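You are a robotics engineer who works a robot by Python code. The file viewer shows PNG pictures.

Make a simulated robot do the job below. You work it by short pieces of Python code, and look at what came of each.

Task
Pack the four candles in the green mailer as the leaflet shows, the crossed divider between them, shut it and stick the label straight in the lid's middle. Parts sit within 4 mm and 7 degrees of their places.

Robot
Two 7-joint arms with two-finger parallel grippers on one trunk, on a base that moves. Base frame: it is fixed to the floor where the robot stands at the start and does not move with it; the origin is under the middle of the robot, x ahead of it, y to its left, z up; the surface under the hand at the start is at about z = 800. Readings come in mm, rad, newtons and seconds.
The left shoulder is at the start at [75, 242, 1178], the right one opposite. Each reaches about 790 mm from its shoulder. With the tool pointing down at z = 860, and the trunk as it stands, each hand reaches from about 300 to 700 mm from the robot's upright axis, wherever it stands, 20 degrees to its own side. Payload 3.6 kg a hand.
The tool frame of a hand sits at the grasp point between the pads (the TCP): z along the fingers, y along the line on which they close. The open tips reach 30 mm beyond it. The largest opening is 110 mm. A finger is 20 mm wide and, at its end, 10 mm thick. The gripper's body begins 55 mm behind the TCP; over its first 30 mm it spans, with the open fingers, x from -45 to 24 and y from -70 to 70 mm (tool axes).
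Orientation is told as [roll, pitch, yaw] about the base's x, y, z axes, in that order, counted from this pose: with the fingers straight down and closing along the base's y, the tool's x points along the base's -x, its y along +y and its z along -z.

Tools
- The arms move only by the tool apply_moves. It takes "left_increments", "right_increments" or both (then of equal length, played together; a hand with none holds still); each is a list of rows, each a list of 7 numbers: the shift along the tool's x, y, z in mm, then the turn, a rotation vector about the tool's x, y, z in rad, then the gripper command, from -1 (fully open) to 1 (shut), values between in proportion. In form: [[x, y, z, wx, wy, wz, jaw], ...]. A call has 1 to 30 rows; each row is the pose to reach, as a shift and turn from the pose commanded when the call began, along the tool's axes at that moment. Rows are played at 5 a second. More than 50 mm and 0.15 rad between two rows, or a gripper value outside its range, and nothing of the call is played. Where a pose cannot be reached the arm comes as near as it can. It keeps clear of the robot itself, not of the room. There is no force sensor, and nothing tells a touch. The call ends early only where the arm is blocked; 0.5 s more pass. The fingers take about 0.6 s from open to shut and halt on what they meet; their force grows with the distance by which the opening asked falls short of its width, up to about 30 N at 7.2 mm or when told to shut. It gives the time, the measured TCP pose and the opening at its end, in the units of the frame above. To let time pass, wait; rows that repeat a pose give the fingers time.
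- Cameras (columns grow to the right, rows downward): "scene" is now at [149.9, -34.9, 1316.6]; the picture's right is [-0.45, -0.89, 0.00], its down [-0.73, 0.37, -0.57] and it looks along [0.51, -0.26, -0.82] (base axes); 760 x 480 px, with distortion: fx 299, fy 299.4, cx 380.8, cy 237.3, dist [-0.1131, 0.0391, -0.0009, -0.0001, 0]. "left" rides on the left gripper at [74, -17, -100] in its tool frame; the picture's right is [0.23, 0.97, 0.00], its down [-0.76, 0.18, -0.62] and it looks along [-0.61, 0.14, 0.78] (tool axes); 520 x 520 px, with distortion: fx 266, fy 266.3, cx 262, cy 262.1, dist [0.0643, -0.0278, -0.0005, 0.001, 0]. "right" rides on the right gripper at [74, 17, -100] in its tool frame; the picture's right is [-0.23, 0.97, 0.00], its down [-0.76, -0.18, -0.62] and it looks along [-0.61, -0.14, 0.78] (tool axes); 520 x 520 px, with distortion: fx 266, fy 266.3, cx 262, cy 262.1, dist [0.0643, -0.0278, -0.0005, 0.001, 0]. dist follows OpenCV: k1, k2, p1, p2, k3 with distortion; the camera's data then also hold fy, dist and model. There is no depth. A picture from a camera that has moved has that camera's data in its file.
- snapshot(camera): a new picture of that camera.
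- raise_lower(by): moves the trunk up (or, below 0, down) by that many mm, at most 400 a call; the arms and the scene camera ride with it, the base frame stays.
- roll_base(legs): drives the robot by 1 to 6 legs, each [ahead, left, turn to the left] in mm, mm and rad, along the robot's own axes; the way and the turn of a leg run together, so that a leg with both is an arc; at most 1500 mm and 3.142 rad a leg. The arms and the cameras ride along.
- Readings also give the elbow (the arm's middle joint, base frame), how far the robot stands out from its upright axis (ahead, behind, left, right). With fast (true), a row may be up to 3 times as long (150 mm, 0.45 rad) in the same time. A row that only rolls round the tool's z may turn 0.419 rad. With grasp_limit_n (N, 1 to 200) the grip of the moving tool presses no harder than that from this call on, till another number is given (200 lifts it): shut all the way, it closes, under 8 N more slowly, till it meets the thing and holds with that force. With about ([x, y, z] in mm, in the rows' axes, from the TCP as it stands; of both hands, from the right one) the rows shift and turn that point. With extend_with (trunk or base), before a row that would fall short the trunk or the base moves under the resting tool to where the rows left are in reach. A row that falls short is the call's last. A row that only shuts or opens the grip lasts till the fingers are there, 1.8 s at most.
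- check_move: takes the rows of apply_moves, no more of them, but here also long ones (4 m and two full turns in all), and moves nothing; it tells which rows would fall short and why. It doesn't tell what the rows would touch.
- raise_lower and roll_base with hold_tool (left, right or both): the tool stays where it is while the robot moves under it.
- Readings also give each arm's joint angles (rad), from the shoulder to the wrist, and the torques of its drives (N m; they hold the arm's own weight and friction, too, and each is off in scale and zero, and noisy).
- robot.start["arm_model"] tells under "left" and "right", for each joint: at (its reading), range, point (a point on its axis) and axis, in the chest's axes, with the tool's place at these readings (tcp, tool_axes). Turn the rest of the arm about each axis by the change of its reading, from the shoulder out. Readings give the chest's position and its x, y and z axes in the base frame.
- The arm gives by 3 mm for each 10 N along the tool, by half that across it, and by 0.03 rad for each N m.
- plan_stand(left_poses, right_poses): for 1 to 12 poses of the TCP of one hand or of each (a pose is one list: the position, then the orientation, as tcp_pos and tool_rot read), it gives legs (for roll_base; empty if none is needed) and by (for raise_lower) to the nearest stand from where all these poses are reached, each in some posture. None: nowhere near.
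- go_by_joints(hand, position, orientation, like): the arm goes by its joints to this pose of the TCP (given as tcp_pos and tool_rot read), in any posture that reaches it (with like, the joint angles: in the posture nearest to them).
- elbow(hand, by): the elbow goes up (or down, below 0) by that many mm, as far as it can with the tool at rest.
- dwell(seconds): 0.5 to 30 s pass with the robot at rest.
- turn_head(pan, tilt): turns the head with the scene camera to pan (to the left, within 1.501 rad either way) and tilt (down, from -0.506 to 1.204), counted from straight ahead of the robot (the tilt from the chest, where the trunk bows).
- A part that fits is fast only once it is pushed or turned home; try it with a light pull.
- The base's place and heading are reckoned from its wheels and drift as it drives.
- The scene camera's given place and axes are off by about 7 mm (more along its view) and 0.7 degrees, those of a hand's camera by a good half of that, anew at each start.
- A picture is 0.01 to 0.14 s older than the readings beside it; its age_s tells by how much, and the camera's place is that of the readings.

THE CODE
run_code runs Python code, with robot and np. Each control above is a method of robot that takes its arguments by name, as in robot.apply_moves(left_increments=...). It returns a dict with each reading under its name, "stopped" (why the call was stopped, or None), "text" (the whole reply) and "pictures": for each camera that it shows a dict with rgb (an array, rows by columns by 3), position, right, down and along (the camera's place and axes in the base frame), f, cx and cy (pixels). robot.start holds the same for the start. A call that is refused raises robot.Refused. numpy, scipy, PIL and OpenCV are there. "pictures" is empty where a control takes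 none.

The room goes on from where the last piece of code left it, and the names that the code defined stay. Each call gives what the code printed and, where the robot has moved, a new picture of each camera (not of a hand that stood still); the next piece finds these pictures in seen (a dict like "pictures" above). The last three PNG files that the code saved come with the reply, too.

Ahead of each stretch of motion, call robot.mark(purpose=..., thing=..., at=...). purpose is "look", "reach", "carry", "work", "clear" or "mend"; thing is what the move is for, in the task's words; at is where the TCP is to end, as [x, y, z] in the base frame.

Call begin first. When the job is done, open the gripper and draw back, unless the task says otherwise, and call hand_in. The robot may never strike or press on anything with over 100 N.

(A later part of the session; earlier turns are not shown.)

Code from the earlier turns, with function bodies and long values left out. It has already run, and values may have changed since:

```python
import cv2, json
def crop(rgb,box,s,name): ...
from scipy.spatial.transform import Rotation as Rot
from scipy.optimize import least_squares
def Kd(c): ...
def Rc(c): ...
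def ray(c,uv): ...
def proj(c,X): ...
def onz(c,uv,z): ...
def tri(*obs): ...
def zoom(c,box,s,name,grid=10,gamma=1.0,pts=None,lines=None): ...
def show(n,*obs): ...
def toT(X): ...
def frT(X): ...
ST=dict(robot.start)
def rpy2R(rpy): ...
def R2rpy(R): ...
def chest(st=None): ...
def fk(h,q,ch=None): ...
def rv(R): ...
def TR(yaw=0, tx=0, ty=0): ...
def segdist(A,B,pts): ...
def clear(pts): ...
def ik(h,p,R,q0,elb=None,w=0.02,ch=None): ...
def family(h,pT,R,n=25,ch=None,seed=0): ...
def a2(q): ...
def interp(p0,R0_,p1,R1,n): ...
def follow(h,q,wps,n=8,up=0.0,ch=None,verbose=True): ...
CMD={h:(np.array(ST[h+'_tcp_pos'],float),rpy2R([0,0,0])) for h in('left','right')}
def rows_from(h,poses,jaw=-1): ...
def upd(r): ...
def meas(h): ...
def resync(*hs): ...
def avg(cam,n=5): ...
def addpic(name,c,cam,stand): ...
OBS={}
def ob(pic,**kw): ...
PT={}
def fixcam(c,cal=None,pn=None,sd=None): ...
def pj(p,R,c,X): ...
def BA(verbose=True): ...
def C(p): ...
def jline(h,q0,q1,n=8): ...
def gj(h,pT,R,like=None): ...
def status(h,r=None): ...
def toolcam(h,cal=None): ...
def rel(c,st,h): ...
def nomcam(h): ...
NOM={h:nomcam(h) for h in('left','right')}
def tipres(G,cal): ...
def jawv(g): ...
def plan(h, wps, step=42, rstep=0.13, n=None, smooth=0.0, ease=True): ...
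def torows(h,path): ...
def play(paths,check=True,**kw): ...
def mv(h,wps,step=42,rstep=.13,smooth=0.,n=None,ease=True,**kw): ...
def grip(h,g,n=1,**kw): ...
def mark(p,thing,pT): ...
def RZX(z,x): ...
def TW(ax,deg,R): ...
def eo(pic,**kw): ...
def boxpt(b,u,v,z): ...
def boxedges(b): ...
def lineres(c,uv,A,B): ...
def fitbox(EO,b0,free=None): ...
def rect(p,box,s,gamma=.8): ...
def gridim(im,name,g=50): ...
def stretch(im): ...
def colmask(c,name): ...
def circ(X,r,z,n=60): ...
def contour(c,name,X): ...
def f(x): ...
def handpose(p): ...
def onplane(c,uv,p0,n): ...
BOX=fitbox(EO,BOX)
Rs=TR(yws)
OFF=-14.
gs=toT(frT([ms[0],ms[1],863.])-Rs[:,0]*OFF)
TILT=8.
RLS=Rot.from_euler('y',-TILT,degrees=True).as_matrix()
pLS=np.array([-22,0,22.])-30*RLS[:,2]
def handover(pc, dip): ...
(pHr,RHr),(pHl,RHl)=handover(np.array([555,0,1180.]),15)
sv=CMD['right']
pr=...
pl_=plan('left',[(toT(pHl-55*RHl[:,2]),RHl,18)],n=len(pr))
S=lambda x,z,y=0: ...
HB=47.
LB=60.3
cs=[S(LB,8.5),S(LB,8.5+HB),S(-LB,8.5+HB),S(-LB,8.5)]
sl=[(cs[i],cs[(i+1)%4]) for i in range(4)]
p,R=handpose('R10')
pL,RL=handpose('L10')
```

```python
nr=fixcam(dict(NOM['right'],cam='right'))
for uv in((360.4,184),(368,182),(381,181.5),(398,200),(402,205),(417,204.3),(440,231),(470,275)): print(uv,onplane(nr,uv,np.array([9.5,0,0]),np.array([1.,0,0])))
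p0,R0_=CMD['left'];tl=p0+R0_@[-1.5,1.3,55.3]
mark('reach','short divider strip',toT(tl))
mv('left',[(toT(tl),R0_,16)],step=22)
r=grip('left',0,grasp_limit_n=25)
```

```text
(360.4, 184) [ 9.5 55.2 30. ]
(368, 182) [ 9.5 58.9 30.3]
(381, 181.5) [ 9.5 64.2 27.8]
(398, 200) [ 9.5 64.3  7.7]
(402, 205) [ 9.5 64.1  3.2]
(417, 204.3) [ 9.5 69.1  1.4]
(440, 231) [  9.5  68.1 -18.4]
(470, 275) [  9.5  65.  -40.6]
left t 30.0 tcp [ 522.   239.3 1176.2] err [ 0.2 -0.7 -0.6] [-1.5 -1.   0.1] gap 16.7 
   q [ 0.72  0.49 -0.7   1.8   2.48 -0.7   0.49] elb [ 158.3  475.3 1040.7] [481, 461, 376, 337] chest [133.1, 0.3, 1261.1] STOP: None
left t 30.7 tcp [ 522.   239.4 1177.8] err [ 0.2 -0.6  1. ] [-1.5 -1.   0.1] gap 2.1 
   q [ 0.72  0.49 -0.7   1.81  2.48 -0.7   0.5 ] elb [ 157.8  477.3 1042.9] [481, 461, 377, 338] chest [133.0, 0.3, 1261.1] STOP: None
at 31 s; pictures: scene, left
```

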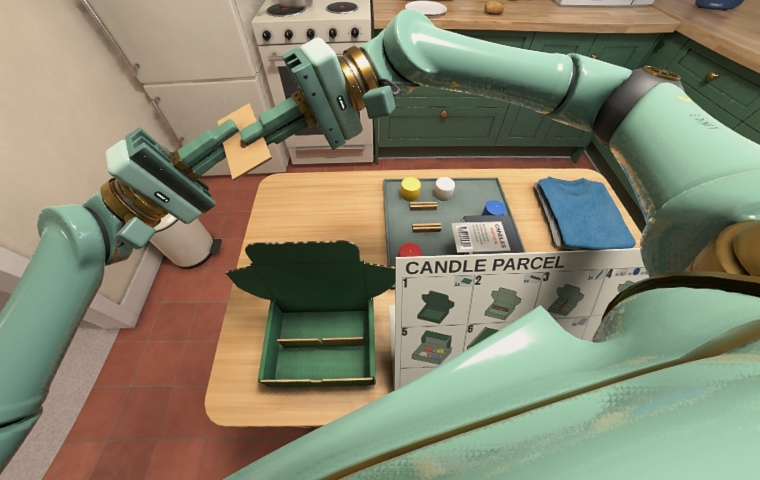

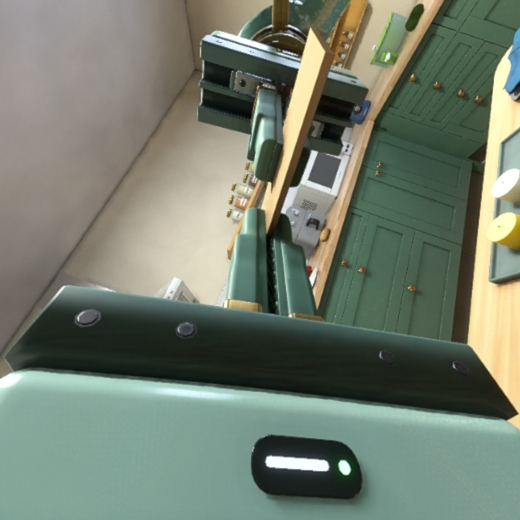

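```python
addpic('S11',avg('scene',8),'scene',1);addpic('L11',avg('left',8),'left',1);ST11=dict(ST);CMD11=dict(CMD)
ey=frT([np.sin(np.radians(.85)),np.cos(np.radians(.85)),0])
def fitline(obs,x0,z0):
    def f(x):
        A=frT([x[0],157.8,x[1]]);return [lineres(C(p),uv,A,A+100*ey) for p,uv in obs]
    s=least_squares(f,[x0,z0]);return s.x,np.round(s.fun,1)
print('tuck top',fitline([('S2',(270,243.2)),('S2',(335,241.8)),('S0',(240,167.8)),('S0',(305,165)),('R6',(20,159)),('R6',(120,283)),('L2',(165,134)),('L2',(247,195))],450,1055))
print('tuck crease',fitline([('S2',(260,264.2)),('S2',(355,262)),('S0',(230,196.2)),('S0',(330,193.8)),('R6',(64,69)),('R6',(197,305)),('L2',(150,100)),('L2',(268,190))],450,1000))
Rin=TR(-.85,0,-TILT)
Rmid=Rot.from_matrix(np.array([CMD['left'][1],Rin])).mean([.45,.55]).as_matrix()
p0,R0_=CMD['left']
wl=[(toT(p0-25*R0_[:,2]),R0_,0),([420,235,1150],Rmid,0),([382,165,1070],Rin,0),([392,157.8,990],Rin,0),([395,157.8,935],Rin,0)]
follow('left',ST['left_joint angles'],[(w[0],w[1]) for w in wl]+[([395,157.8,858],Rin)])
```

```text
tuck top (array([ 448.7, 1060.7]), array([ 0.2, -0.4, -0.8, -0.7,  0.9, -0.2, -1. ,  0.6]))
tuck crease (array([ 449.4, 1005.5]), array([-0.4, -0.9,  0.5, -0.5, -0. ,  0.9, -0.3,  0.2]))
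  [ 508.9  260.5 1170.4] [ 0.68  0.53 -0.66  1.81  2.54 -0.76  0.48] elb [ 141.5  484.5 1040.9] [488, 476, 396, 355] min 379 err 0.0
  [ 420  235 1150] [ 1.4   0.81 -1.2   2.19  2.01 -1.2   1.41] elb [ 168.1  565.6 1208.9] [501, 545, 406, 354] min 404 err 0.0
  [ 382  165 1070] [ 1.79  0.23 -1.68  2.16  2.01 -1.71  2.02] elb [ 305.6  448.  1296.1] [475, 412, 254, 211] min 254 err 0.0
  [392.  157.8 990. ] [ 1.59  0.19 -1.79  2.07  1.76 -1.66  2.  ] elb [ 312.8  437.7 1232.1] [451, 367, 188, 156] min 188 err 0.0
  [395.  157.8 935. ] [ 1.46  0.18 -1.85  1.99  1.6  -1.61  1.95] elb [ 307.7  433.2 1189.9] [438, 348, 157, 141] min 157 err 0.0
  [395.  157.8 858. ] [ 1.29  0.17 -1.92  1.84  1.39 -1.51  1.86] elb [ 293.9  422.7 1136.8] [423, 333, 139, 133] min 139 err 0.0
at 31 s; pictures: none, as the robot has not moved
```

```python
mark('carry','short divider strip',[395,157.8,860])
grip('right',18)
p0,R0_=CMD['right']
pr=plan('right',[(toT(p0-50*R0_[:,2]),R0_,30)],n=4)
pl_=[(CMD['left'][0],CMD['left'][1],0)]+plan('left',wl,smooth=1.0)
print(len(pl_))
r=play({'right':pr,'left':pl_})
```

```text
right t 31.3 tcp [ 515.9  172.  1192.3] err [ 0.3  0.1 -1.8] [ 0.8 -1.8 -3. ] gap 18.3 
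   q [ 1.4   0.88 -1.29  1.93  2.59 -0.78  0.79] elb [ 527.6 -275.3 1209.6] [169, 188, 219, 229] chest [133.0, 0.3, 1261.1] STOP: None
21
right t 36.1 tcp [ 536.3  128.2 1207.3] err [1.  0.4 0.3] [ 2.6 -1.  -4. ] gap 30.2 
   q [ 1.3   0.97 -1.12  1.92  2.67 -0.95  0.81] elb [ 508.5 -303.3 1204.2] [163, 174, 216, 251] chest [132.7, -0.1, 1262.8] STOP: None
left t 36.1 tcp [393.9 157.9 933.8] err [-1.1  0.1 -1.2] [ 3.  -1.4  3.1] gap 2.1 
   q [ 1.47  0.18 -1.87  1.99  1.59 -1.6   1.96] elb [ 309.1  432.1 1194.7] [438, 348, 157, 140] chest [132.7, -0.1, 1262.8] STOP: None
at 36 s; pictures: scene, right, left
```

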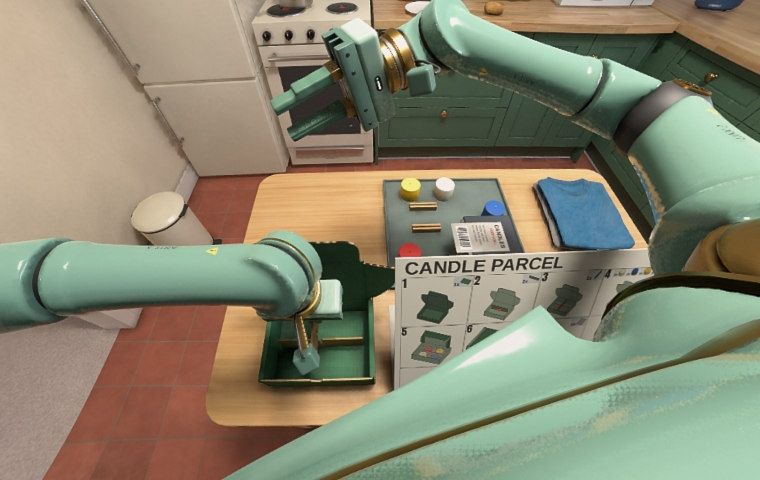

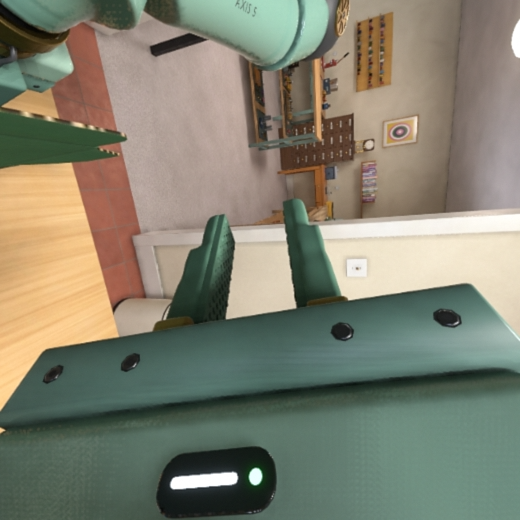

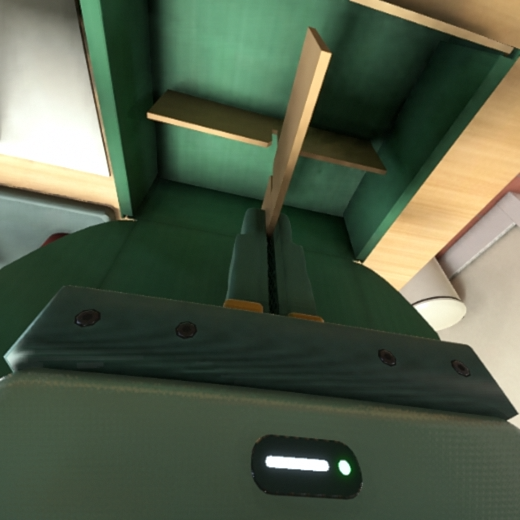

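```python
addpic('S12',avg('scene',8),'scene',1);addpic('L12',avg('left',8),'left',1);ST12=dict(ST)
pL,RL=handpose('L12');print(toT(pL))
Bt=[np.array(v) for v in([84.5,0,44.1],[78,0,-3.3],[-41,0,13.1])]
Bt.append(Bt[2]+Bt[0]-Bt[1])
cs=[pL+RL@v for v in Bt];sl=[(cs[i],cs[(i+1)%4]) for i in range(4)];print(toT(cs))
A=lambda v,z,u=0:frT(boxpt(BOX,u,v,z))
al=[(A(-78.5,851.5),A(78.5,851.5)),(A(-78.5,851.5),A(-78.5,804)),(A(78.5,851.5),A(78.5,804)),(A(0,851.5),A(0,828))]
zoom(C('L12'),(135,70,400,245),5,'a.png',gamma=.6)
zoom(C('L12'),(235,15,345,245),6,'b.png',gamma=.6,lines=sl+al)
zoom(C('S9'),(255,290,385,390),10,'c.png',gamma=.6,lines=al)
print(proj(C('L12'),cs))
```

```text
[394.5 157.5 935. ]
[[317.1 158.5 879.5]
 [316.9 158.3 927.3]
 [437.  157.  927.8]
 [437.2 157.2 879.9]]
[[311.4  27.8]
 [327.7  50.9]
 [248.7 296.3]
 [252.7 243.6]]
at 36 s; pictures: a.png, b.png, c.png
```

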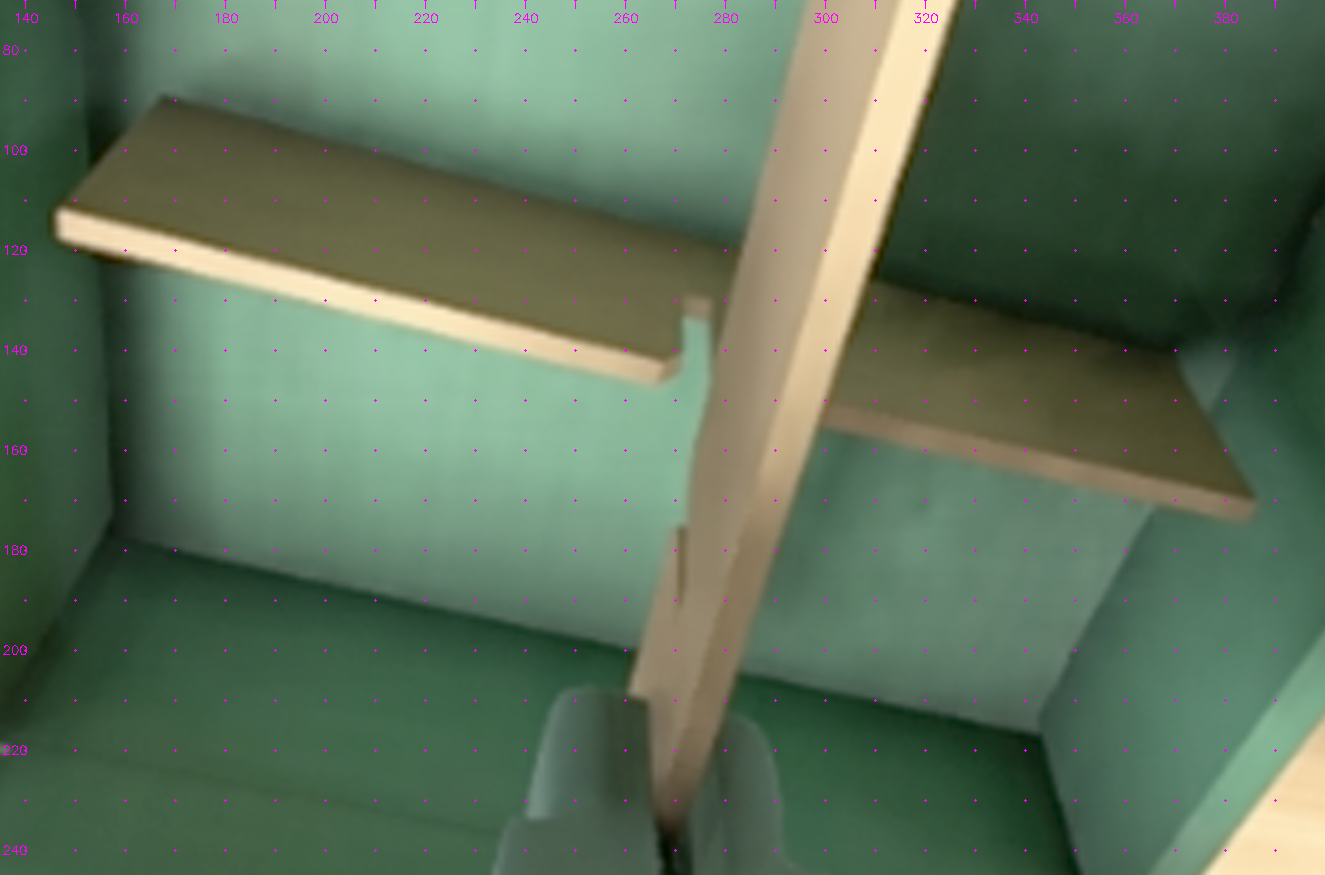

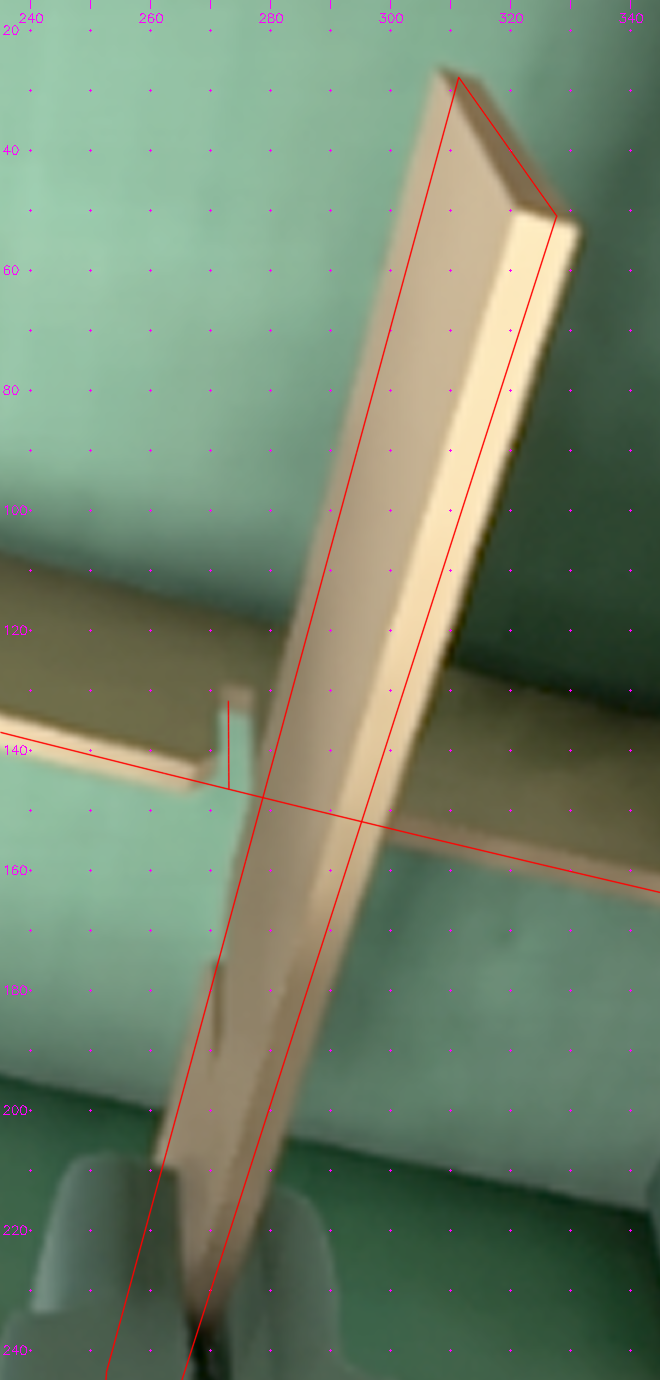

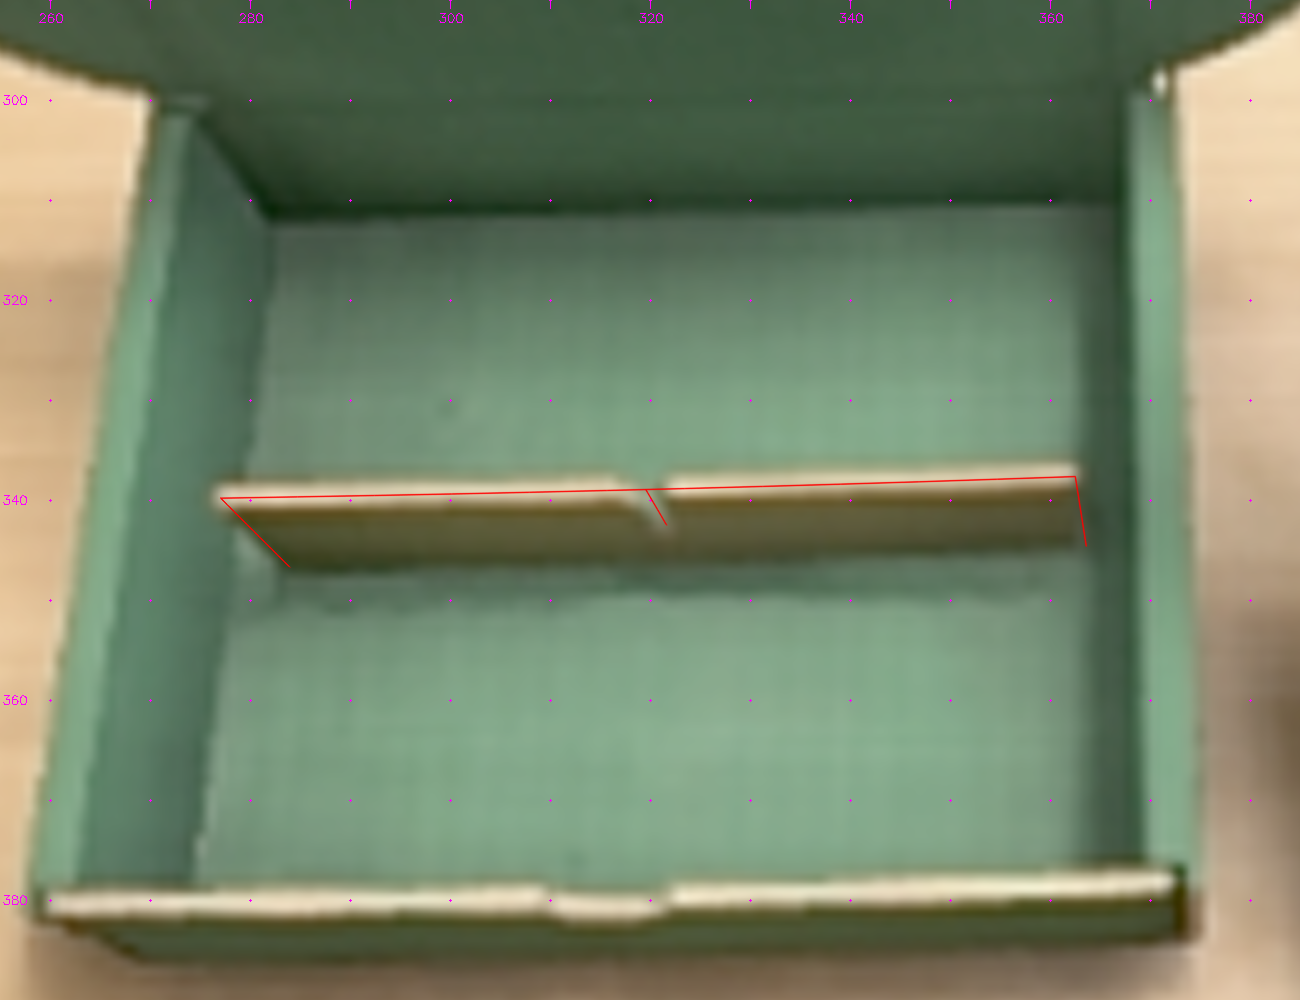

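```python
c=C('L12')
ae=toT(onz(c,[(146.3,114.6),(385.6,172)],851.5));print(ae,ae.mean(0),np.linalg.norm(ae[0]-ae[1]),np.degrees(np.arctan2(*(ae[1]-ae[0])[:2])))
print('slot bottom',toT(onz(c,[(271.7,131),(277,131.8)],827.7)),'A bottom',toT(onz(c,[(167.5,89),(370.5,140)],804)))
print('floor back',toT(onz(c,[(157.3,177.3),(343.3,217)],804)),'spot',toT(onz(c,(319.5,171),804)),toT(PT['spot']))
nl=fixcam(dict(NOM['left'],cam='left'))
def Bpt(s,t,y): # s from the middle toward the back, t down from the top edge
    es=(Bt[2]-Bt[1])/np.linalg.norm(Bt[2]-Bt[1]);et=(Bt[0]-Bt[1])/np.linalg.norm(Bt[0]-Bt[1]);return (Bt[1]+Bt[2])/2+es*s+et*t+[0,y,0]
for s,t in((2,24),(2,43),(4.5,47.8),(-4.5,47.8),(-60,0),(-60,47.8)):print(s,t,proj(nl,Bpt(s,t,-1.6)),proj(nl,Bpt(s,t,1.6)))
zoom(c,(255,120,305,215),12,'a.png',gamma=.9)
```

```text
[[376.6  80.1 851.5]
 [377.9 236.5 851.5]] [377.2 158.3 851.5] 156.40166970377447 0.49555323410011426
slot bottom [[377.2 156.8 827.7]
 [376.9 160.6 827.7]] A bottom [[375.4  80.3 804. ]
 [376.  237.  804. ]]
floor back [[447.5  67.9 804. ]
 [450.  248.7 804. ]] spot [408.9 207.5 804. ] [409.  206.4 804.9]
2 24 [269.5 193. ] [275.5 194.3]
2 43 [269.7 174.5] [275.2 175.8]
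4.5 47.8 [268.7 174.3] [274.1 175.5]
-4.5 47.8 [272.6 159.5] [278.2 160.8]
-60 0 [322.3  49.6] [332.9  52.8]
-60 47.8 [307.6  26.9] [315.1  29.2]
at 36 s; pictures: a.png
```

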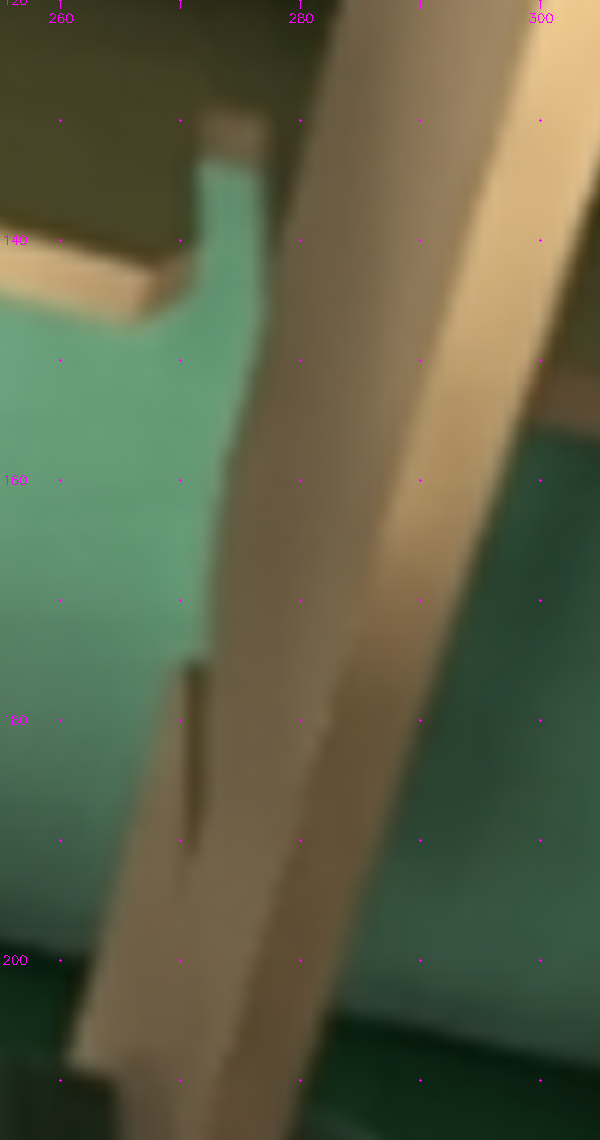

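```python
r=mv('left',[([395,158.6,920],Rin,0),([395,158.6,887],Rin,0)],step=16)
addpic('L13',avg('left',6),'left',1);c=C('L13');pL,RL=handpose('L13');print(toT(pL),toT(pL+RL@Bpt(0,47.8,0)))
zoom(c,(95,90,425,250),4.2,'a.png',gamma=.6)
```

```text
left t 37.4 tcp [394.2 156.3 887.1] err [-0.8 -2.3  0.1] [ 0.9 -3.4  0.9] gap 2.1 
   q [ 1.37  0.17 -1.92  1.91  1.46 -1.54  1.91] elb [ 297.9  428.6 1162.1] [428, 336, 144, 134] chest [132.8, -0.1, 1262.8] STOP: None
[394.8 158.3 888.5] [377.5 158.7 833.2]
at 37 s; pictures: scene, left, a.png
```

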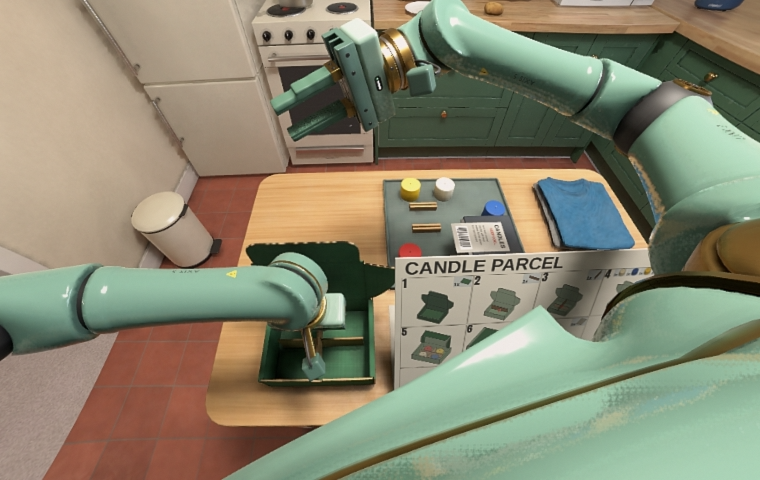

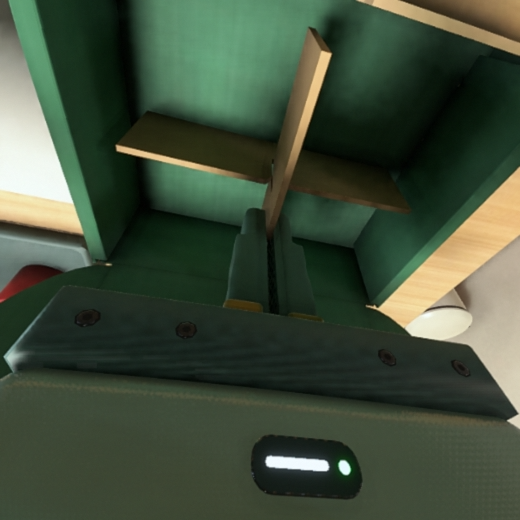

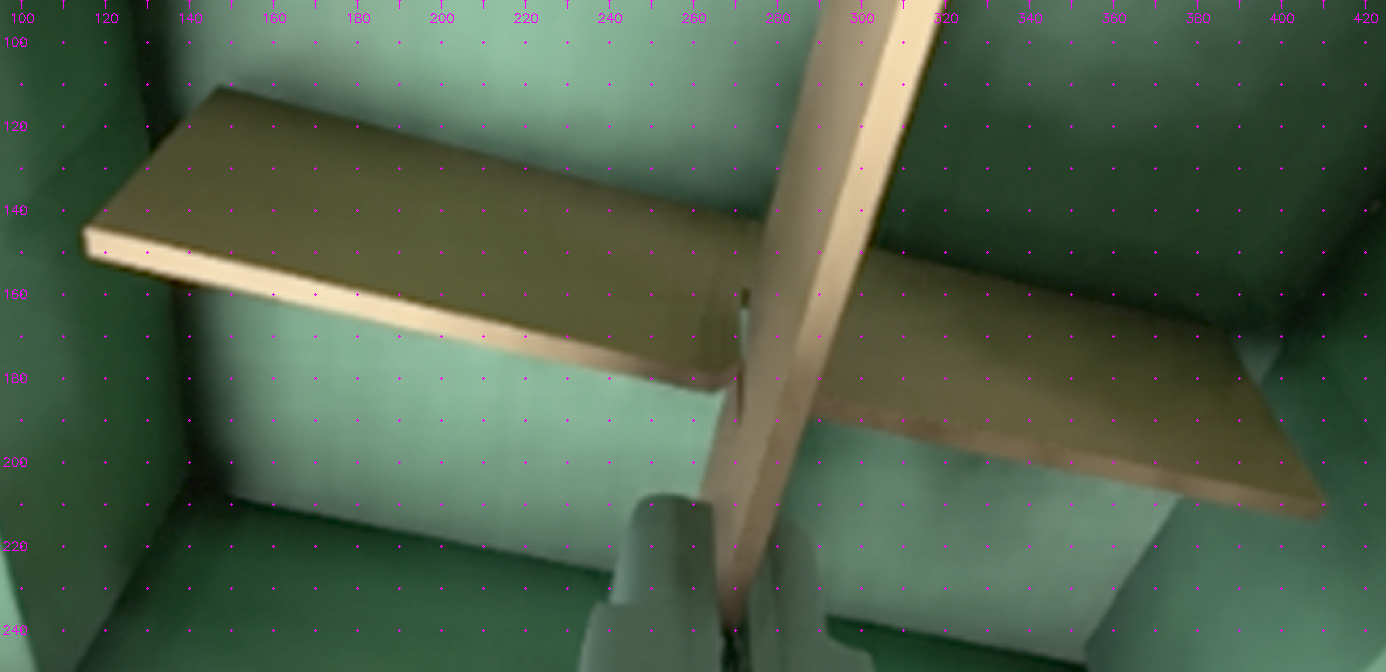

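```python
ae=toT(onz(c,[(115.2,147.2),(409.7,211.7)],851.5));print(ae,ae.mean(0),np.linalg.norm(ae[0]-ae[1]))
print(toT(onz(c,[(147,110.3),(386.5,167.5)],804)))
d=ae.mean(0)-toT(pL+RL@Bpt(0,47.8,0));print(d)
if np.abs(d[:2]).max()<1.6:
    x,y=395+d[0]*.7,158.6+d[1]*.7+.15
    mark('work','short divider strip',[x,y,857])
    r=mv('left',[([x,y,880],Rin,0),([x,y,857],Rin,0)],n=7,ease=False)
    addpic('L14',avg('left',6),'left',1);c=C('L14');pL,RL=handpose('L14');print(toT(pL),toT(pL+RL@Bpt(0,47.8,0)))
    zoom(c,(70,10,450,280),3.6,'a.png',gamma=.6)
```

```text
[[375.6  81.  851.5]
 [377.5 236.8 851.5]] [376.6 158.9 851.5] 155.73085111789663
[[374.6  81.3 804. ]
 [375.9 236.8 804. ]]
[-0.9  0.2 18.3]
left t 39.1 tcp [392.6 157.7 856.8] err [-1.8 -1.2 -0.2] [ 3.9 -1.4  1.3] gap 2.1 
   q [ 1.3   0.17 -1.95  1.85  1.38 -1.5   1.87] elb [ 297.6  423.  1143. ] [423, 333, 141, 135] chest [132.8, -0.1, 1262.8] STOP: None
[394.3 159.7 858.9] [376.9 160.  803.7]
at 40 s; pictures: scene, left, a.png
```

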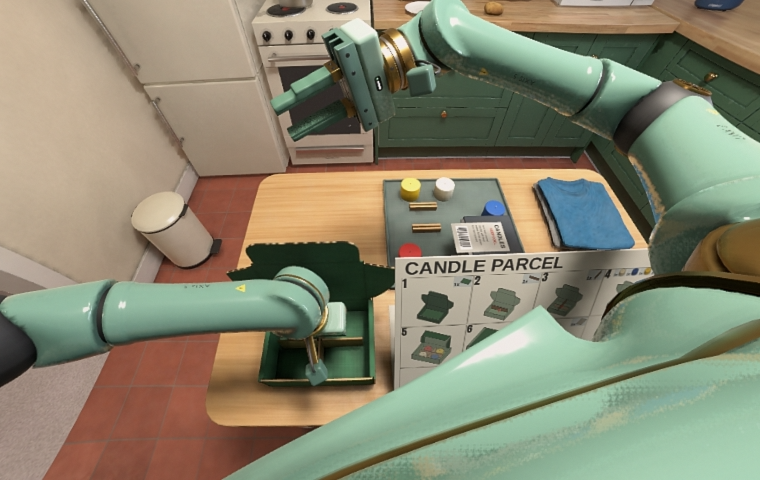

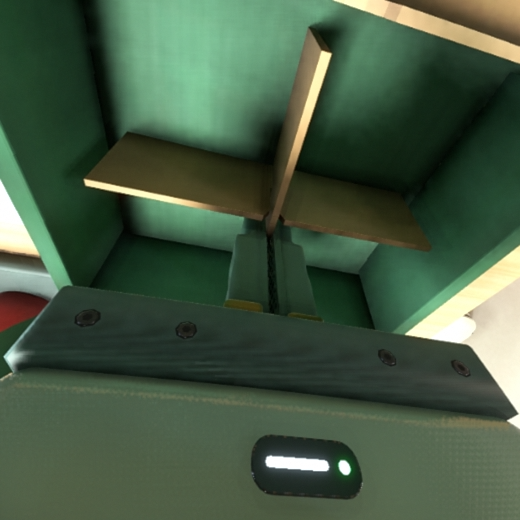

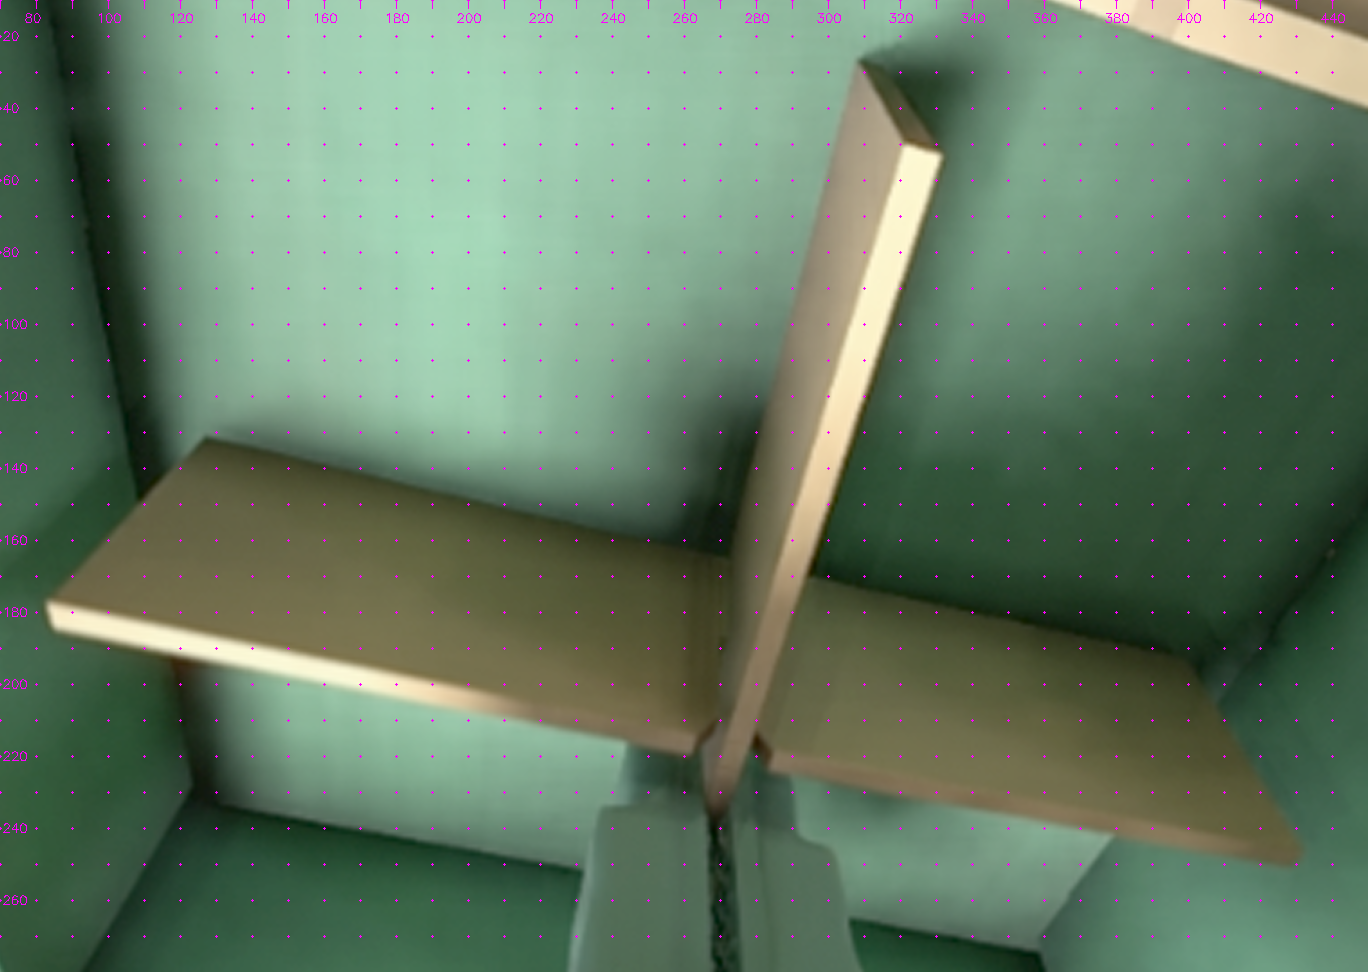

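```python
print(proj(nl,Bpt(0,0,0)),proj(nl,Bpt(0,2,0)),proj(nl,Bpt(0,-2,0)))
for z in (849.5,851.5,853.5):
    ae=toT(onz(c,[(84,181),(431,247.6)],z));print(z,ae.mean(0),np.linalg.norm(ae[0]-ae[1]),toT(pL+RL@Bpt(0,0,0)))
ob('L12',aRt=(146.3,114.6),aLt=(385.6,172),aRb=(167.5,89),fBR=(157.3,177.3),fBL=(343.3,217),spot=(319.5,171))
ob('L13',aRt=(115.2,147.2),aLt=(409.7,211.7),aRb=(147,110.3),fBL=(353,246.5))
ob('S9',aRt=(362.7,337.4),aLt=(276.5,339.7),wFL=(259.6,380.4),wFR=(372.3,378.2),fBL=(282,312.2))
BA(verbose=('aRt','aLt','aRb','fBR','fBL','spot'))
print(ST['left_joint torques'],ST12['left_joint torques'])
```

```text
[273.6 219.1] [273.6 216.4] [273.6 221.8]
849.5 [377.8 159.8 849.5] 159.14326005032598 [376.7 159.9 851.5]
851.5 [376.3 159.5 851.5] 155.92463739838797 [376.7 159.9 851.5]
853.5 [374.9 159.1 853.5] 152.70601474645 [376.7 159.9 851.5]
rms 0.25 stand {0: array([ 0.3,  0.4, -1.7])}
scene [-0.7  0.3 -0.2  2.   7.8 -0.4] +- [1.2 1.  0.8 1.8 2.  1.8]
left [-1.5 -0.8 -2.5  0.1  1.7  5.9] +- [0.4 0.3 0.5 1.7 1.7 1.5]
right [ 1.  -0.9  1.  -5.8 10.9  3.1] +- [0.4 0.3 0.5 1.8 2.1 1.6]
  outlier L0 lLt [1.4 0.6]
  outlier L2 fBR [-0.1  1.2]
spot     [408.8 207.1 804. ] [0.7 0.5 1.1]
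fBL      [449.9 248.2 804. ] [0.8 0.5 1.1]
fBR      [446.   68.  804.2] [0.5 0.6 1.1]
aRt      [377.1  79.2 849.4] [0.7 1.  1.9]
aLt      [378.2 236.4 851.5] [1.5 0.9 2.2]
aRb      [375.7  79.8 801.9] [1.2 2.2 5.2]
[17.88, -1.39, 5.21, 2.49, -0.21, 0.04, 0.0] [19.42, -0.63, 5.54, 1.22, -0.02, 0.02, -0.03]
at 40 s; pictures: none, as the robot has not moved
```

```python
Rpk=TR(-90.85,0,-25);x,y=toT(CMD['left'][0])[:2]
wl=[([x-4,y,900],Rin,14),([382,170,1030],Rin,20),([385,260,1085],TR(-45,0,-16),25),([395,360,1085],Rpk,25)]
qp=follow('left',ST['left_joint angles'],[(w[0],w[1]) for w in wl])
follow('left',qp,[([449,285,1000],Rpk),([420,270,1000],TR(-45,0,-25)),([410,235,1000],TR(20,0,-25))])
# candles: silhouettes in several views
CAND={}
def hullres(c,pts,x):
    q=proj(c,np.vstack([circ(x,x[4],x[2]),circ(x,x[4],x[3])])).astype(np.float32);H=cv2.convexHull(q)
    return np.array([cv2.pointPolygonTest(H,(float(a),float(b)),True) for a,b in pts])
for nm,pics in(('red',('R3','R2','L2')),('blu',('R2','R0','S10')),('yel',('R3','R2','L2','S10'))):
    cc=[(C(p),contour(C(p),nm,PT[nm]-[0,0,10])) for p in pics]
    s=least_squares(lambda x:np.concatenate([hullres(c,k[::2],x)-.4 for c,k in cc]),[*PT[nm][:2],848,806,24.5],loss='cauchy',f_scale=.7,diff_step=3e-4)
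    print(nm,toT(s.x[:3]),s.x[3:],np.median(np.abs(s.fun)).round(2),'wick',toT(PT[nm]))
X=frT([760.9,-143.4,0])
def cyl(X,r,z0,z1): return [(a,b) for z in(z0,z1) for a,b in zip(circ(X,r,z,24),np.roll(circ(X,r,z,24),1,0))]
zoom(C('R9'),(0,100,200,350),5,'a.png',lines=cyl(X,24.5,806,848.2)+cyl(PT['yel'],24.5,806,848.2),grid=0)
```

```text
[390.4 158.9 900. ] [ 1.39  0.18 -1.91  1.95  1.49 -1.55  1.92] elb [ 302.6  430.1 1169.9] [433, 342, 149, 138] min 141 err 0.0
  [ 382  170 1030] [ 1.71  0.24 -1.76  2.15  1.87 -1.66  2.01] elb [ 306.   450.7 1270.7] [470, 398, 226, 189] min 155 err 0.0
  [ 385  260 1085] [ 1.61  0.69 -1.5   2.27  1.96 -1.64  0.87] elb [ 206.6  549.1 1251.1] [502, 516, 352, 311] min 242 err 0.0
  [ 395  360 1085] [ 1.41  0.9  -1.27  1.94  2.38 -1.79 -0.42] elb [ 143.7  575.7 1215.7] [502, 580, 462, 421] min 365 err 0.0
  [ 449  285 1000] [ 1.26  0.61 -1.32  1.77  2.09 -1.64 -0.43] elb [ 210.5  527.1 1161.1] [497, 491, 361, 325] min 361 err 0.0
  [ 420  270 1000] [ 1.21  0.73 -1.37  2.15  1.57 -1.46  0.6 ] elb [ 175.1  546.2 1156.2] [502, 501, 328, 296] min 328 err 0.0
  [ 410  235 1000] [ 1.33  0.41 -1.6   2.24  1.52 -2.1   2.43] elb [ 258.7  486.7 1163.9] [476, 407, 232, 211] min 232 err 0.0
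red [557.1 -27.7 848.9] [810.8  24.5] 0.43 wick [557.3 -28.  854.6]
blu [ 674.2 -253.7  850. ] [820.2  24.6] 0.3 wick [ 675.1 -254.   853. ]
yel [763.3 -53.4 850. ] [814.2  25. ] 0.59 wick [763.4 -53.1 852.5]
at 40 s; pictures: a.png
```

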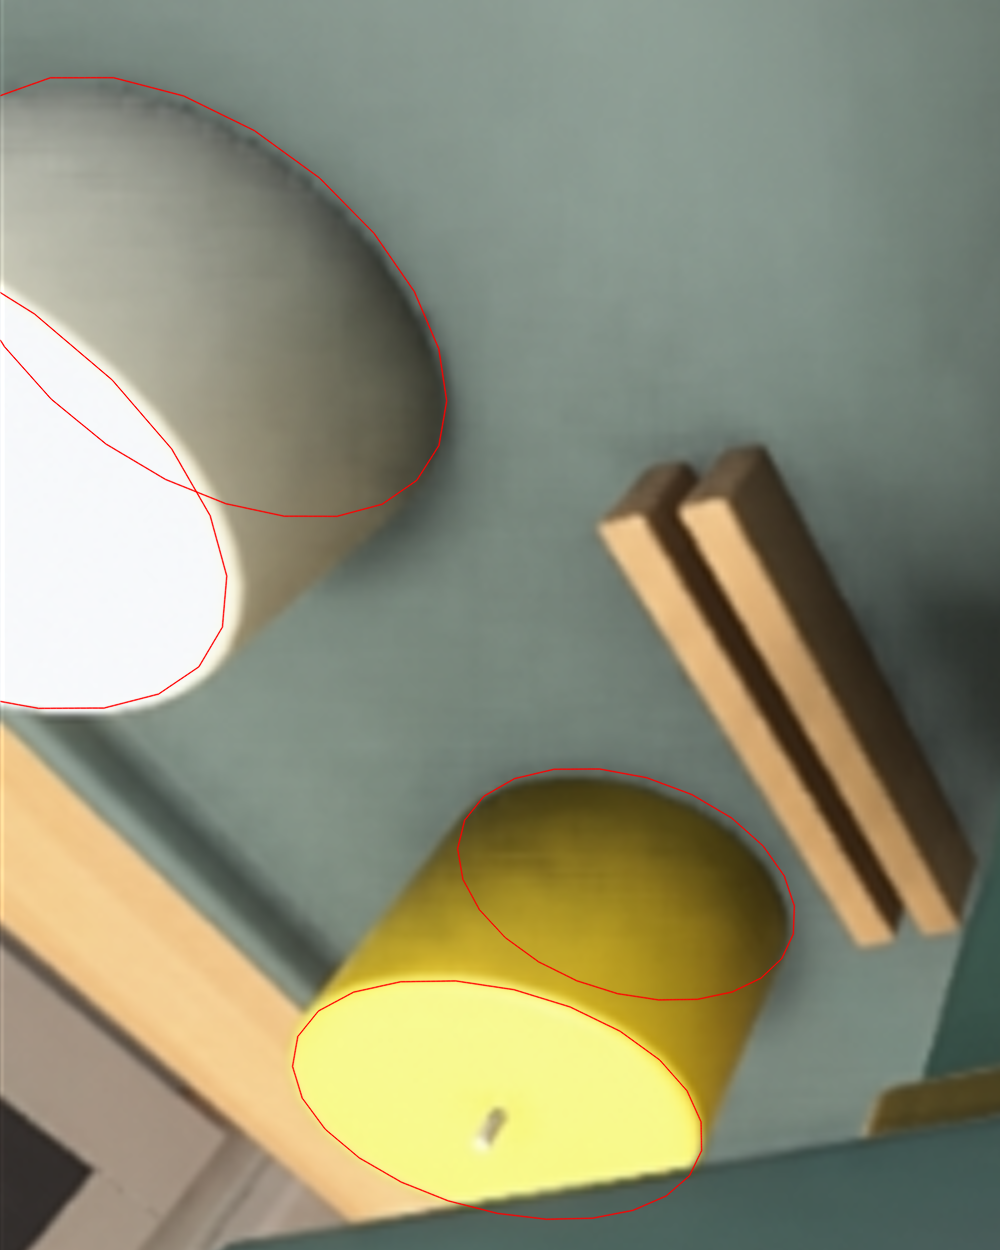

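```python
mark('clear','short divider strip',wl[-1][0])
grip('left',14)
r=mv('left',wl,smooth=.8)
Rc_=TR(-.85,0,-10)
CP=dict(whi=[760.6,-143.2],blu=[674.7,-253.8],yel=[763.3,-53.3],red=[557.2,-27.9])
def candtcp(xy,zb): return toT(frT([xy[0],xy[1],zb+33])-Rc_[:,2]*21.3)
CELL=dict(whi=(-32.5,42),blu=(-32.5,-42),yel=(32.5,-42),red=(32.5,42))
g=candtcp(CP['whi'],807.5);print(g)
q1,e,er,pts=ik('right',frT(g+[-12,0,75]),Rc_,np.array([1.85,0.7,-2.5,1.3,2.3,-.8,1.1]));print(a2(q1));jline('right',ST['right_joint angles'],q1,6)
q=q1
for nm in('whi','blu','yel','red'):
    g=candtcp(CP[nm],807.5);t=candtcp(boxpt(BOX,*CELL[nm],0),804);print(nm)
    q=follow('right',q,[(g+[0,0,70],Rc_),(g,Rc_),(g+[0,0,90],Rc_),([520,60,1135],Rc_),([t[0],t[1],1135],Rc_),(t,Rc_),([t[0],t[1],1110],Rc_),([520,60,1110],Rc_)],n=5)
```

```text
left t 40.3 tcp [393.  157.9 856.5] err [-1.4 -1.  -0.5] [ 3.9 -1.4  1.3] gap 14.0 
   q [ 1.3   0.17 -1.95  1.84  1.38 -1.49  1.87] elb [ 297.6  423.  1143. ] [423, 333, 141, 135] chest [132.7, -0.1, 1262.8] STOP: None
left t 44.6 tcp [ 393.9  359.3 1085.8] err [-1.1 -0.7  0.8] [-1.7  0.9  0.1] gap 25.2 
   q [ 1.44  0.9  -1.29  1.95  2.4  -1.78 -0.43] elb [ 144.   579.8 1216.7] [499, 581, 461, 420] chest [133.3, -0.8, 1259.4] STOP: None
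[ 756.9 -143.1  861.5]
[ 1.95  0.85 -2.55  1.42  2.02 -0.89  1.11]
[ 535.2  127.9 1206.5] [-3.9  8.8 -2.6] [160, 172, 215, 250]
[ 561.1  130.3 1139.8] [-3.3  8.4 -4.3] [171, 187, 219, 234]
[ 590.1  113.9 1073.9] [-2.6  7.5 -6.1] [181, 201, 225, 228]
[ 623.7   77.2 1014.7] [-1.7  6.2 -7.7] [192, 217, 232, 235]
[662.   20.5 968.3] [-0.6  4.4 -9. ] [203, 232, 241, 253]
[703.5 -54.2 940.6] [ 0.6  2.3 -9.7] [213, 247, 252, 278]
[ 744.9 -143.1  936.5] [ 1.7 -0.  -9.8] [223, 261, 265, 302]
whi
  [ 756.9 -143.1  931.5] [ 1.91  0.83 -2.52  1.34  2.06 -0.9   1.06] elb [ 528.5 -271.  1289.4] [219, 257, 265, 313] min 219 err 0.0
  [ 756.9 -143.1  861.5] [ 1.69  0.76 -2.47  1.19  2.05 -0.76  0.98] elb [ 537.4 -248.6 1243. ] [192, 222, 236, 307] min 192 err 0.0
  [ 756.9 -143.1  951.5] [ 1.96  0.85 -2.52  1.37  2.07 -0.94  1.07] elb [ 524.9 -276.5 1300.7] [225, 266, 274, 316] min 200 err 0.0
  [ 520   60 1135] [ 2.54  0.46 -2.36  2.14  2.28 -1.18  2.04] elb [ 468.4 -189.2 1467.4] [269, 380, 276, 227] min 240 err 0.0
  [ 341.8  200.3 1135. ] [ 2.59 -0.14 -2.02  2.    2.53 -1.09  2.42] elb [ 384.6  -18.2 1495.5] [269, 400, 337, 293] min 269 err 0.0
  [341.8 200.3 858. ] [ 1.78 -0.38 -2.41  1.77  1.63 -0.97  2.92] elb [ 442.    77.3 1270.6] [212, 177, 164, 185] min 164 err 0.0
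  [ 341.8  200.3 1110. ] [ 2.34 -0.08 -1.91  2.02  2.32 -1.3   2.68] elb [ 441.1  -10.9 1443.7] [269, 352, 315, 275] min 188 err 0.0
  [ 520   60 1110] [ 2.29  0.59 -2.15  2.16  2.14 -1.41  2.24] elb [ 509.2 -206.7 1406.3] [262, 337, 252, 204] min 250 err 0.0
blu
  [ 671.  -253.7  931.5] [ 1.99  1.37 -2.41  1.73  1.7  -1.08  1.14] elb [ 436.1 -401.8 1263.4] [206, 189, 188, 230] min 188 err 0.0
  [ 671.  -253.7  861.5] [ 1.76  1.23 -2.44  1.59  1.61 -0.79  1.11] elb [ 466.4 -373.3 1248.5] [194, 177, 174, 223] min 174 err 0.0
  [ 671.  -253.7  951.5] [ 2.03  1.4  -2.38  1.76  1.73 -1.17  1.15] elb [ 428.1 -408.1 1264.2] [207, 192, 192, 234] min 177 err 0.0
  [ 520   60 1135] [ 2.36  0.59 -2.14  2.14  2.23 -1.44  2.21] elb [ 500.  -211.4 1420.6] [265, 353, 276, 227] min 207 err 0.0
  [ 340.6  116.3 1135. ] [ 2.49  0.13 -1.91  2.33  2.34 -1.23  2.7 ] elb [ 442.7  -83.3 1481.9] [269, 383, 302, 252] min 267 err 0.0
  [340.6 116.3 858. ] [ 0.93  0.29 -1.71  2.07  1.4  -2.15  2.98] elb [ 469.4 -123.2 1050.5] [30, 22, 2, 108] min 2 err 14.2
  [ 340.6  116.3 1110. ] [ 2.62  0.01 -2.06  2.34  2.29 -0.95  2.59] elb [ 403.1  -60.9 1504.8] [269, 391, 281, 231] min 11 err 11.9
  [ 520   60 1110] [ 2.48  0.45 -2.38  2.16  2.18 -1.13  2.09] elb [ 479.7 -181.9 1455.2] [269, 365, 252, 204] min 247 err 0.0
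yel
  [759.6 -53.2 931.5] [ 1.81  0.65 -2.38  1.26  2.06 -0.98  1.22] elb [ 545.4 -213.6 1277. ] [212, 255, 269, 314] min 212 err 0.0
  [759.6 -53.2 861.5] [ 1.63  0.59 -2.36  1.09  2.03 -0.87  1.15] elb [ 547.5 -192.5 1228.1] [183, 216, 237, 308] min 183 err 0.0
  [759.6 -53.2 951.5] [ 1.86  0.67 -2.38  1.29  2.08 -1.02  1.24] elb [ 543.4 -218.7 1289.3] [218, 265, 278, 317] min 191 err 0.0
  [ 520   60 1135] [ 2.54  0.47 -2.36  2.14  2.28 -1.18  2.05] elb [ 469.5 -190.1 1466.1] [269, 380, 276, 227] min 237 err 0.0
  [ 405.6  115.4 1135. ] [ 2.61  0.16 -2.17  2.24  2.37 -1.06  2.34] elb [ 427.1 -105.  1501.1] [269, 397, 284, 233] min 269 err 0.0
  [405.6 115.4 858. ] [ 1.84 -0.13 -2.55  2.    1.35 -0.88  2.98] elb [ 494.5   16.8 1288.3] [221, 162, 85, 91] min 85 err 0.0
  [ 405.6  115.4 1110. ] [ 2.48  0.18 -2.14  2.26  2.23 -1.11  2.48] elb [ 455.4  -97.7 1474.2] [269, 369, 261, 210] min 108 err 0.0
  [ 520   60 1110] [ 2.42  0.5  -2.3   2.16  2.16 -1.23  2.15] elb [ 490.7 -191.6 1439.4] [268, 356, 252, 204] min 248 err 0.0
red
  [553.5 -27.8 931.5] [ 2.    0.71 -2.52  2.13  1.45 -1.02  2.21] elb [ 535.  -236.8 1317.9] [232, 236, 119, 111] min 119 err 0.0
  [553.5 -27.8 861.5] [ 1.78  0.66 -2.51  1.99  1.26 -0.95  2.27] elb [ 545.2 -217.7 1265.3] [205, 194, 102, 102] min 102 err 0.0
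  [553.5 -27.8 951.5] [ 2.06  0.73 -2.52  2.16  1.51 -1.05  2.19] elb [ 530.3 -242.8 1331.7] [239, 248, 130, 115] min 102 err 0.0
  [ 520   60 1135] [ 2.47  0.52 -2.27  2.14  2.25 -1.29  2.12] elb [ 482.9 -200.1 1448.2] [269, 369, 276, 227] min 151 err 0.0
  [ 406.8  199.4 1135. ] [ 2.44 -0.   -2.06  1.93  2.43 -1.23  2.37] elb [ 437.9  -41.9 1467.8] [269, 376, 321, 276] min 269 err 0.0
  [406.8 199.4 858. ] [ 1.82 -0.3  -2.49  1.7   1.68 -0.84  2.69] elb [ 460.5   59.  1282.7] [220, 179, 151, 175] min 151 err 0.0
  [ 406.8  199.4 1110. ] [ 2.38 -0.02 -2.07  1.95  2.34 -1.21  2.43] elb [ 448.6  -33.2 1451.7] [269, 356, 301, 258] min 173 err 0.0
  [ 520   60 1110] [ 2.41  0.52 -2.28  2.16  2.16 -1.25  2.16] elb [ 493.4 -193.9 1435.2] [267, 353, 252, 204] min 252 err 0.0
at 45 s; pictures: scene, left
```

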